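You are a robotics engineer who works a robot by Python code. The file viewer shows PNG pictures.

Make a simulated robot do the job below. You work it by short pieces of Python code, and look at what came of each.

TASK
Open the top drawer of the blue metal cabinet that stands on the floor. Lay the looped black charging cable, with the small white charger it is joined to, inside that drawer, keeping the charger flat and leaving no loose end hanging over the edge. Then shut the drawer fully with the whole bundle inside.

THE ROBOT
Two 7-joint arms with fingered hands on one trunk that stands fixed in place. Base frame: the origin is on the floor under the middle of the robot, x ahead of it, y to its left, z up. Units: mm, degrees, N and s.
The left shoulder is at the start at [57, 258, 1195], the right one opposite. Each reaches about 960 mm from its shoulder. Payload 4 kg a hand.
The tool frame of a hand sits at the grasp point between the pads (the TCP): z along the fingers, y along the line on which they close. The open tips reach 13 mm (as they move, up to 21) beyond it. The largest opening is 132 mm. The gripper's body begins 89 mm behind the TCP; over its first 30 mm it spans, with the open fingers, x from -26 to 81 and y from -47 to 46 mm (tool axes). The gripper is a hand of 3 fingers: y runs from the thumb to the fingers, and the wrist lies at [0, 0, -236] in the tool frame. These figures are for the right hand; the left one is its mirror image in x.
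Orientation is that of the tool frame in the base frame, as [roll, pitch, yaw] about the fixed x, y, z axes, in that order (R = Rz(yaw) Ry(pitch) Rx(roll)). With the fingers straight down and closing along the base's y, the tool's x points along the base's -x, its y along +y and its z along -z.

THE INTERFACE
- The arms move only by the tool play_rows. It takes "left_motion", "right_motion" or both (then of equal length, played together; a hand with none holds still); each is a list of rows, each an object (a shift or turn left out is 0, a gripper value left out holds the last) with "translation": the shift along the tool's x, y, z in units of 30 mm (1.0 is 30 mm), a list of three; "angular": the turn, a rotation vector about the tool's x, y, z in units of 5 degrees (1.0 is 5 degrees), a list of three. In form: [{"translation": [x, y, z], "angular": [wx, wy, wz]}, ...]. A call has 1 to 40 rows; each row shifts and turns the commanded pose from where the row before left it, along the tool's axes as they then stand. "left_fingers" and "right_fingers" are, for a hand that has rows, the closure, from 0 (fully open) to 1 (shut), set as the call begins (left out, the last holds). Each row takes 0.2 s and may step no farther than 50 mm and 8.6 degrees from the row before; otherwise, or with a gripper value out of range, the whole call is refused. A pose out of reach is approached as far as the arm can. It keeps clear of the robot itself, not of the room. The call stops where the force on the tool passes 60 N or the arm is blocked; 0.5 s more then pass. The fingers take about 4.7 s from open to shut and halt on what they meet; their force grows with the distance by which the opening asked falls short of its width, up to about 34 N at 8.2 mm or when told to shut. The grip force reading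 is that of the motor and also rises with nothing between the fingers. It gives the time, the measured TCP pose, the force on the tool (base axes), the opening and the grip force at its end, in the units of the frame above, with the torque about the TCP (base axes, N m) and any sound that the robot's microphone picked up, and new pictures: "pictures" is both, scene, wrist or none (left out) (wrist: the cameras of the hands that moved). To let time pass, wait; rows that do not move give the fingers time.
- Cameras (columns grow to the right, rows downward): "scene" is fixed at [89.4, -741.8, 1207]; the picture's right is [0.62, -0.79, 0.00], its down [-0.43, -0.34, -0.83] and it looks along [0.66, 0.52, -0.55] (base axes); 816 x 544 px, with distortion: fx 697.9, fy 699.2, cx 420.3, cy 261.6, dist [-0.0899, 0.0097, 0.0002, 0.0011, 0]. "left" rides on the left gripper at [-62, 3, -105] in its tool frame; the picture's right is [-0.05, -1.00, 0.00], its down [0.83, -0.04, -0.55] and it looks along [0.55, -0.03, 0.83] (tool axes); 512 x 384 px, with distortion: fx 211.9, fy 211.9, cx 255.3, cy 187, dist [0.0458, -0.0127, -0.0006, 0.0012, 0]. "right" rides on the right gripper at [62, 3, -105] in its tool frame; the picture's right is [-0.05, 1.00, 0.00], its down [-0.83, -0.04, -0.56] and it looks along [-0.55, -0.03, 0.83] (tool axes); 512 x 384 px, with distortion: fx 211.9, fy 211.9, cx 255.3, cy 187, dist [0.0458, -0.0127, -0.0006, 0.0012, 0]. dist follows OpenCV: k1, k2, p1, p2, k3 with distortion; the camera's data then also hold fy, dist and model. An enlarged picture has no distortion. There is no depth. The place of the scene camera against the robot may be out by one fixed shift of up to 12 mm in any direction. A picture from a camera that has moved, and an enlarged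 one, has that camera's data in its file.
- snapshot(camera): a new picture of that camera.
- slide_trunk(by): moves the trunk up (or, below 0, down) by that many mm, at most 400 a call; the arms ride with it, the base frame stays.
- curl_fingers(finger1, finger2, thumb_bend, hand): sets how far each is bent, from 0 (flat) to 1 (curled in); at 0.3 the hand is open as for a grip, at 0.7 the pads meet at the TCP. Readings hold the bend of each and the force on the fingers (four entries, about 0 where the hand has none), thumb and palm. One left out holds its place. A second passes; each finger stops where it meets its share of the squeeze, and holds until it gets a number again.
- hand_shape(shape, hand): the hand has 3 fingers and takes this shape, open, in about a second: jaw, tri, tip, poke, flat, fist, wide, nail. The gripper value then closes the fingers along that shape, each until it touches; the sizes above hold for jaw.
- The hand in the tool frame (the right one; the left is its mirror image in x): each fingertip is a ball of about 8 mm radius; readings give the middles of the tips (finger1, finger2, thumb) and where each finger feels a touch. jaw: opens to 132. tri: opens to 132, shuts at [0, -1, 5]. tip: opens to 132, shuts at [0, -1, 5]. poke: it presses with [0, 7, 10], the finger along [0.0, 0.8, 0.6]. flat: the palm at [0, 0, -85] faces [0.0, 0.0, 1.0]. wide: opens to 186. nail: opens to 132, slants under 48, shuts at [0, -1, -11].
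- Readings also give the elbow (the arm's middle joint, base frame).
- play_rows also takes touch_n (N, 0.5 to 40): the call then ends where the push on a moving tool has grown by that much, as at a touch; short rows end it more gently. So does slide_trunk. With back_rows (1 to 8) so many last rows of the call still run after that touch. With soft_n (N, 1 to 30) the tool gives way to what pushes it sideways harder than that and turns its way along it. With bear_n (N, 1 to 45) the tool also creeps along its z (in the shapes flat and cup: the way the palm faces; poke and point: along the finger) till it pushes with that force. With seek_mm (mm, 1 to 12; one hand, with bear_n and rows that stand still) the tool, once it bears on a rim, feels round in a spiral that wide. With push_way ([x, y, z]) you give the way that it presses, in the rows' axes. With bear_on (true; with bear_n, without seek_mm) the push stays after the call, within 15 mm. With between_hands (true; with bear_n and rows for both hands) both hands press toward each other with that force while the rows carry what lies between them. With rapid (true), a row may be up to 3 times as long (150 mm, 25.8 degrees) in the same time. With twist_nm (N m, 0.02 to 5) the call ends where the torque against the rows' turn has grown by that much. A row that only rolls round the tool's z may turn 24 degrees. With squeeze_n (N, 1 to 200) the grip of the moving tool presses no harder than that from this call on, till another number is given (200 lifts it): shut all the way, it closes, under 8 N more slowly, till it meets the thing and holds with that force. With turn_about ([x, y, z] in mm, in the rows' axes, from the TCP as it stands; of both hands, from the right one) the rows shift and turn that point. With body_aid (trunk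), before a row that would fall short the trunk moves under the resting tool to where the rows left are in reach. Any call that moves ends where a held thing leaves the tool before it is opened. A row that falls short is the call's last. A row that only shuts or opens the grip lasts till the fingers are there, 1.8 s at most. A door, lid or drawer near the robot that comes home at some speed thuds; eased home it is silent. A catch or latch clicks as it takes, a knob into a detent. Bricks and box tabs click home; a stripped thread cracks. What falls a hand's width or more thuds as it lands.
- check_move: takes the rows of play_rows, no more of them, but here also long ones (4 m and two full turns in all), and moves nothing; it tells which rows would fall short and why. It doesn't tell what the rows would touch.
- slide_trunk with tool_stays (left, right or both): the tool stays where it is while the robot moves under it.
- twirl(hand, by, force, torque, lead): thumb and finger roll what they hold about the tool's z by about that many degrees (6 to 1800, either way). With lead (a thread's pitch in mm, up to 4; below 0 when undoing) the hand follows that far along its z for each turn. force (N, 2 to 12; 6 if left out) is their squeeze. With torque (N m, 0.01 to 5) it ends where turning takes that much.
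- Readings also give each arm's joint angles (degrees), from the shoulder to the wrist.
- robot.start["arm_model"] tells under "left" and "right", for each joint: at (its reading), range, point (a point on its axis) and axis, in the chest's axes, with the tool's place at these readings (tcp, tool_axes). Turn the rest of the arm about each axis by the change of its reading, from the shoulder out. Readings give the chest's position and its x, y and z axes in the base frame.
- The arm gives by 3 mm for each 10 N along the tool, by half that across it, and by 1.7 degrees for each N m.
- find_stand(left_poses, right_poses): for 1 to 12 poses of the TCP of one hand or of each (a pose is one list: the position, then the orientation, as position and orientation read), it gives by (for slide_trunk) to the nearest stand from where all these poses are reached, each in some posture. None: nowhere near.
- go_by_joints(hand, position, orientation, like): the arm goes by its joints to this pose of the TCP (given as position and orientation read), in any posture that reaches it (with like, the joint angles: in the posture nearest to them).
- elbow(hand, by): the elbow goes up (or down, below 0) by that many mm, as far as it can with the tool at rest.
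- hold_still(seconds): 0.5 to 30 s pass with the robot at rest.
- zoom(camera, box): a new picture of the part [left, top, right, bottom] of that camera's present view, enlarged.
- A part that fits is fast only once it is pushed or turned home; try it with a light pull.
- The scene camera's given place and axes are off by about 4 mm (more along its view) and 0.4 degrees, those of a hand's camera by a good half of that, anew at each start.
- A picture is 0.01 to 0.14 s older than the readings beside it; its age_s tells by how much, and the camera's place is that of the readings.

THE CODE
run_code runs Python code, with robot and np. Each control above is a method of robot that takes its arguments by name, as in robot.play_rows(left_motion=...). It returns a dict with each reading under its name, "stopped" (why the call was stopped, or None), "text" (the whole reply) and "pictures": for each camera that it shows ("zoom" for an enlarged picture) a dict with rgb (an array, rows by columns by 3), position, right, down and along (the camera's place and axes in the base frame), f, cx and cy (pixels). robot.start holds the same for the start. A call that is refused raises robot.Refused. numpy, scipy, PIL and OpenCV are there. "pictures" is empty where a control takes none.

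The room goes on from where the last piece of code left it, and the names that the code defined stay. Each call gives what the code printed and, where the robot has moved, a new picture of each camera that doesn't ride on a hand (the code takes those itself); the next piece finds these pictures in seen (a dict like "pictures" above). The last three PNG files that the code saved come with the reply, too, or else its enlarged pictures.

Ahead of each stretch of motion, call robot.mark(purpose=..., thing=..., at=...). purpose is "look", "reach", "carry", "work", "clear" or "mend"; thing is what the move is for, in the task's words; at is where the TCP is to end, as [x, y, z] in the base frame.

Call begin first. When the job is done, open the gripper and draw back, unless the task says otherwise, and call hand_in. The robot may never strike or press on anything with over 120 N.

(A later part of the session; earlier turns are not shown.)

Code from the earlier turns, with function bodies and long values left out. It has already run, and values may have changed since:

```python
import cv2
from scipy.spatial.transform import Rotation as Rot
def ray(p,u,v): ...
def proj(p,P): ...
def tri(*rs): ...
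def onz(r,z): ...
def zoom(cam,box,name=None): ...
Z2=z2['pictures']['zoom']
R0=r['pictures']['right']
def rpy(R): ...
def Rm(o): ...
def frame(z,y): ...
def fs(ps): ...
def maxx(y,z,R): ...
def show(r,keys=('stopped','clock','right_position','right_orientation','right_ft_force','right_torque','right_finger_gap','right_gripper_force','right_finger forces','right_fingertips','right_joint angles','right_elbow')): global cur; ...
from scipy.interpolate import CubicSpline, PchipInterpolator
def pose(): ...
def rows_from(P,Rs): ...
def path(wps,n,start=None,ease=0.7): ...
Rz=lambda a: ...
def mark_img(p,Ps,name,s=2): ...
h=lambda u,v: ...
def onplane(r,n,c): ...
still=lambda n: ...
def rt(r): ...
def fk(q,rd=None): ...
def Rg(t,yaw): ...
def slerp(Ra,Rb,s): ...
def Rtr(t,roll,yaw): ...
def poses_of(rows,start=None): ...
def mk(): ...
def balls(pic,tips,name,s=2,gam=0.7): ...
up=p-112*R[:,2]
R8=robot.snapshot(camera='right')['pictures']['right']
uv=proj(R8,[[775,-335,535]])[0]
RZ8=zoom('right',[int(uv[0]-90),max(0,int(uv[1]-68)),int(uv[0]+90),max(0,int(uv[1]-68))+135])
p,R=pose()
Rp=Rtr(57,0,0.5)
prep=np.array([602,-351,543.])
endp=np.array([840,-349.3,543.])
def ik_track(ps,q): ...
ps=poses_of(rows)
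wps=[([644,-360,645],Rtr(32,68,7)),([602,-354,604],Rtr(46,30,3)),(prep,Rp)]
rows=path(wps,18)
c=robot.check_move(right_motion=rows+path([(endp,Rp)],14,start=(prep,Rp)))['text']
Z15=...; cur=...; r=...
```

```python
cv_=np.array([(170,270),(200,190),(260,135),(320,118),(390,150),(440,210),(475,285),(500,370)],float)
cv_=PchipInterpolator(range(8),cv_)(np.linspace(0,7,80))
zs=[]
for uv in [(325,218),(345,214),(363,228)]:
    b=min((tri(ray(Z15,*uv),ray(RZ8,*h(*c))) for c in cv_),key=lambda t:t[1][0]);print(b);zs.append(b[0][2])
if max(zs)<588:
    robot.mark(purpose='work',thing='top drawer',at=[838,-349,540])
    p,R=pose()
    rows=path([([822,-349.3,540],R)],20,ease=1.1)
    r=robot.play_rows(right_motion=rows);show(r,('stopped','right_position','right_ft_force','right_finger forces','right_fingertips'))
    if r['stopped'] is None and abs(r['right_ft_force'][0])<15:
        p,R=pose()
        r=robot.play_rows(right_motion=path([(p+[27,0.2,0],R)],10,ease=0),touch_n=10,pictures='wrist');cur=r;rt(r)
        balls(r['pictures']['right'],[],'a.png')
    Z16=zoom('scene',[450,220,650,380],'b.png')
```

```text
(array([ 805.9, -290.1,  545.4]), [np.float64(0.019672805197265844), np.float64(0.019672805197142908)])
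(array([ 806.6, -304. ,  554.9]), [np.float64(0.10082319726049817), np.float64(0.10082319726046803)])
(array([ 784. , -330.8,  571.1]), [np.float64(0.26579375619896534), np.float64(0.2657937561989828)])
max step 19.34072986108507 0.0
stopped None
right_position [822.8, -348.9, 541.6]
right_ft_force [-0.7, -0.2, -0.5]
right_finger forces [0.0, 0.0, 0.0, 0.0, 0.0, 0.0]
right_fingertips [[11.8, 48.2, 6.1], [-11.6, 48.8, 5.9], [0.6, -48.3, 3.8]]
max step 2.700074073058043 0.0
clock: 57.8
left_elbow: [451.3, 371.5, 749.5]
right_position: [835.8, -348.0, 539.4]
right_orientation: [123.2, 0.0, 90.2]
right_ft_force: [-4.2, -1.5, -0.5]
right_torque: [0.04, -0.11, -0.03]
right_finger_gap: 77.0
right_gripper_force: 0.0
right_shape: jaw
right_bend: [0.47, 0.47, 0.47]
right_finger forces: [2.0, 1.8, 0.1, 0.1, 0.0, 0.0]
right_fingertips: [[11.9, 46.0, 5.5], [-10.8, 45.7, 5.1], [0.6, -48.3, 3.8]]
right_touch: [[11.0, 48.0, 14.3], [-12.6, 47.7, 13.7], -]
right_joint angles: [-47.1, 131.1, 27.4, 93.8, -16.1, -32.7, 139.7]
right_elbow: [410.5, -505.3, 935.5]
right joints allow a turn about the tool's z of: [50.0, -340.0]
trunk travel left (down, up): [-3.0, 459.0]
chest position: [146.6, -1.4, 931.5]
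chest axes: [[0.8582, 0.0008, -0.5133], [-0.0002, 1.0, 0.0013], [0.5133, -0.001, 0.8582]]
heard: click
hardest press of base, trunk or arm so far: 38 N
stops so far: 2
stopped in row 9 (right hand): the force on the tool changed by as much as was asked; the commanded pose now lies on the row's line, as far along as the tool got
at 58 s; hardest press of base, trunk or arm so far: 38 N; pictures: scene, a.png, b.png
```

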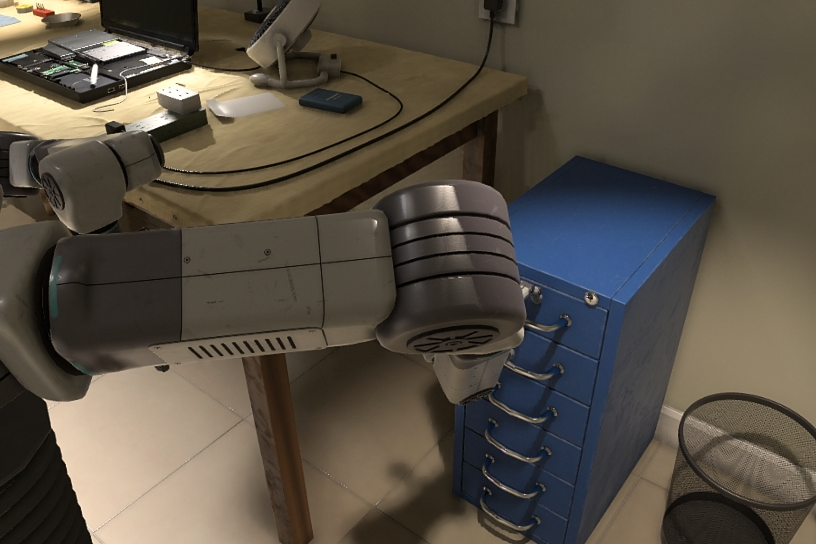

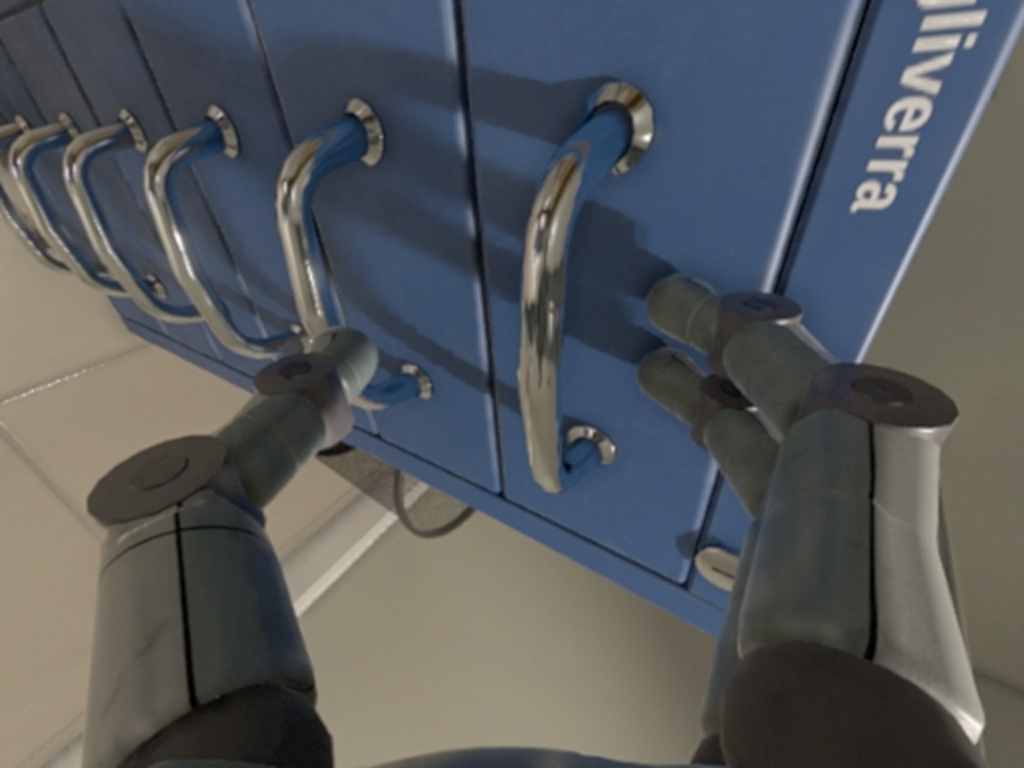

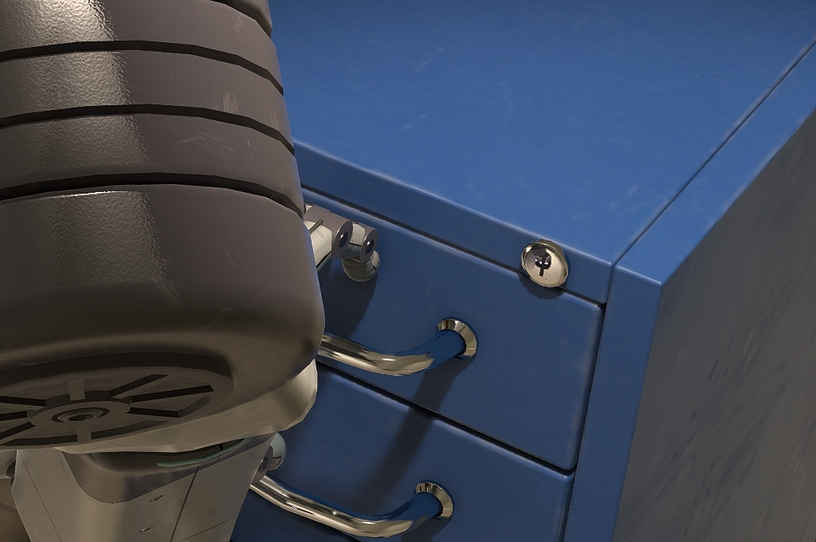

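```python
p,R=pose()
back=p+[-150,0,15]
rows=path([(back,R)],9,ease=1.1)
c=robot.check_move(right_motion=rows)['text'];print(c)
if c.startswith('every'):
    robot.mark(purpose='clear',thing='top drawer',at=[float(a) for a in back])
    r=robot.play_rows(right_motion=rows,pictures='wrist');cur=r;rt(r)
    balls(r['pictures']['right'],[],'a.png')
Z17=zoom('scene',[450,220,650,380],'b.png')
gr=lambda z:cv2.cvtColor(z['rgb'],cv2.COLOR_RGB2GRAY)
m=cv2.matchTemplate(gr(Z17)[290:390,400:510],gr(Z2)[310:370,420:490],cv2.TM_CCOEFF_NORMED)
print('handle shift px',np.array(cv2.minMaxLoc(m)[3])-20,m.max())
```

```text
max step 29.386807180359845 0.0
every row is in reach
right fingertips at the last pose, as now bent (base frame): [[717.0, -336.0, 593.0], [717.0, -360.0, 593.0], [665.0, -349.0, 515.0]]
clock: 60.0
left_elbow: [453.7, 369.4, 750.6]
right_position: [688.6, -347.9, 557.8]
right_orientation: [123.2, 0.0, 90.1]
right_ft_force: [-0.1, -0.4, -0.2]
right_torque: [0.02, 0.03, 0.0]
right_finger_gap: 79.3
right_gripper_force: 0.0
right_shape: jaw
right_bend: [0.46, 0.46, 0.46]
right_finger forces: [0.0, 0.0, 0.1, 0.0, 0.1, 0.0]
right_fingertips: [[11.6, 47.7, 5.2], [-11.9, 46.8, 5.2], [0.6, -48.3, 3.8]]
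right_joint angles: [-36.1, 111.8, 15.0, 120.4, -23.5, -45.1, 128.8]
right_elbow: [308.4, -573.3, 936.8]
right joints allow a turn about the tool's z of: [60.0, -340.0]
trunk travel left (down, up): [-3.0, 459.0]
chest position: [146.1, -0.6, 932.5]
chest axes: [[0.8593, 0.0008, -0.5114], [0.0, 1.0, 0.0015], [0.5114, -0.0012, 0.8593]]
hardest press of base, trunk or arm so far: 38 N
stops so far: 2
handle shift px [0 0] 0.94688535
at 60 s; hardest press of base, trunk or arm so far: 38 N; pictures: scene, a.png, b.png
```

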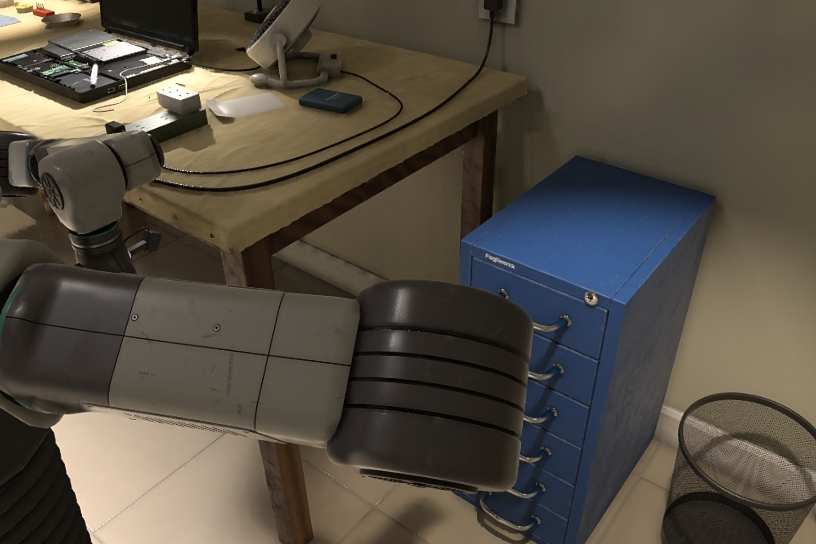

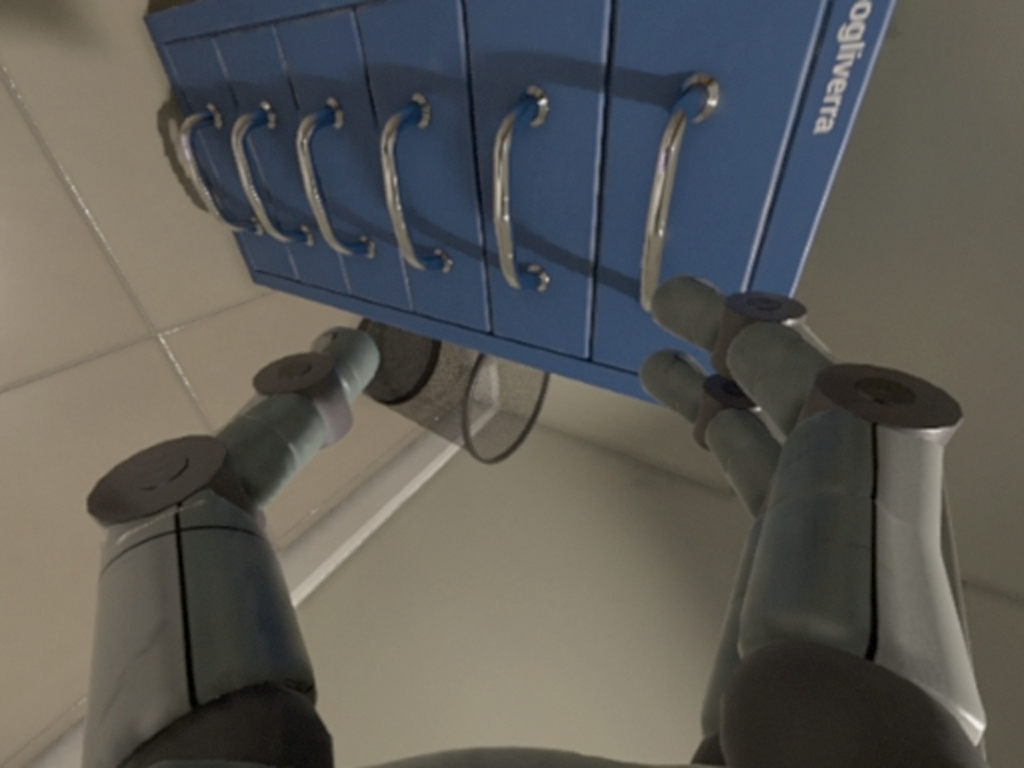

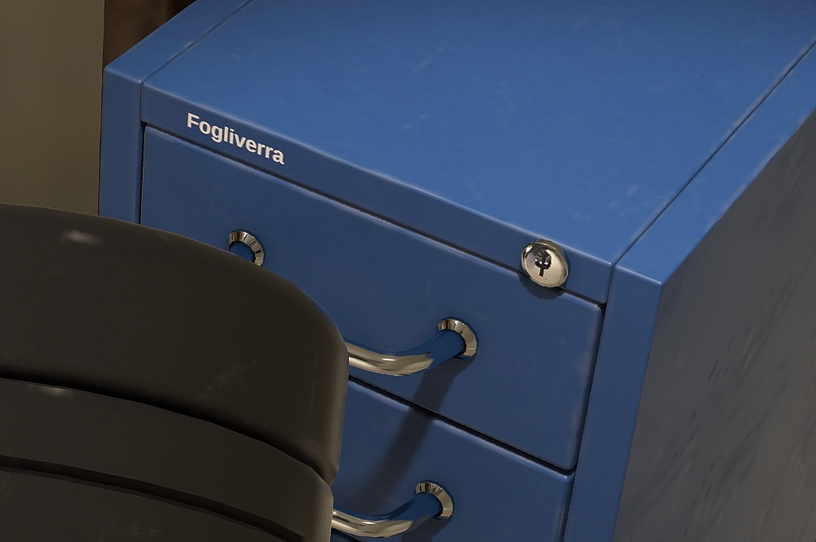

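Request:
hand_in()

```text
Handed in.
```

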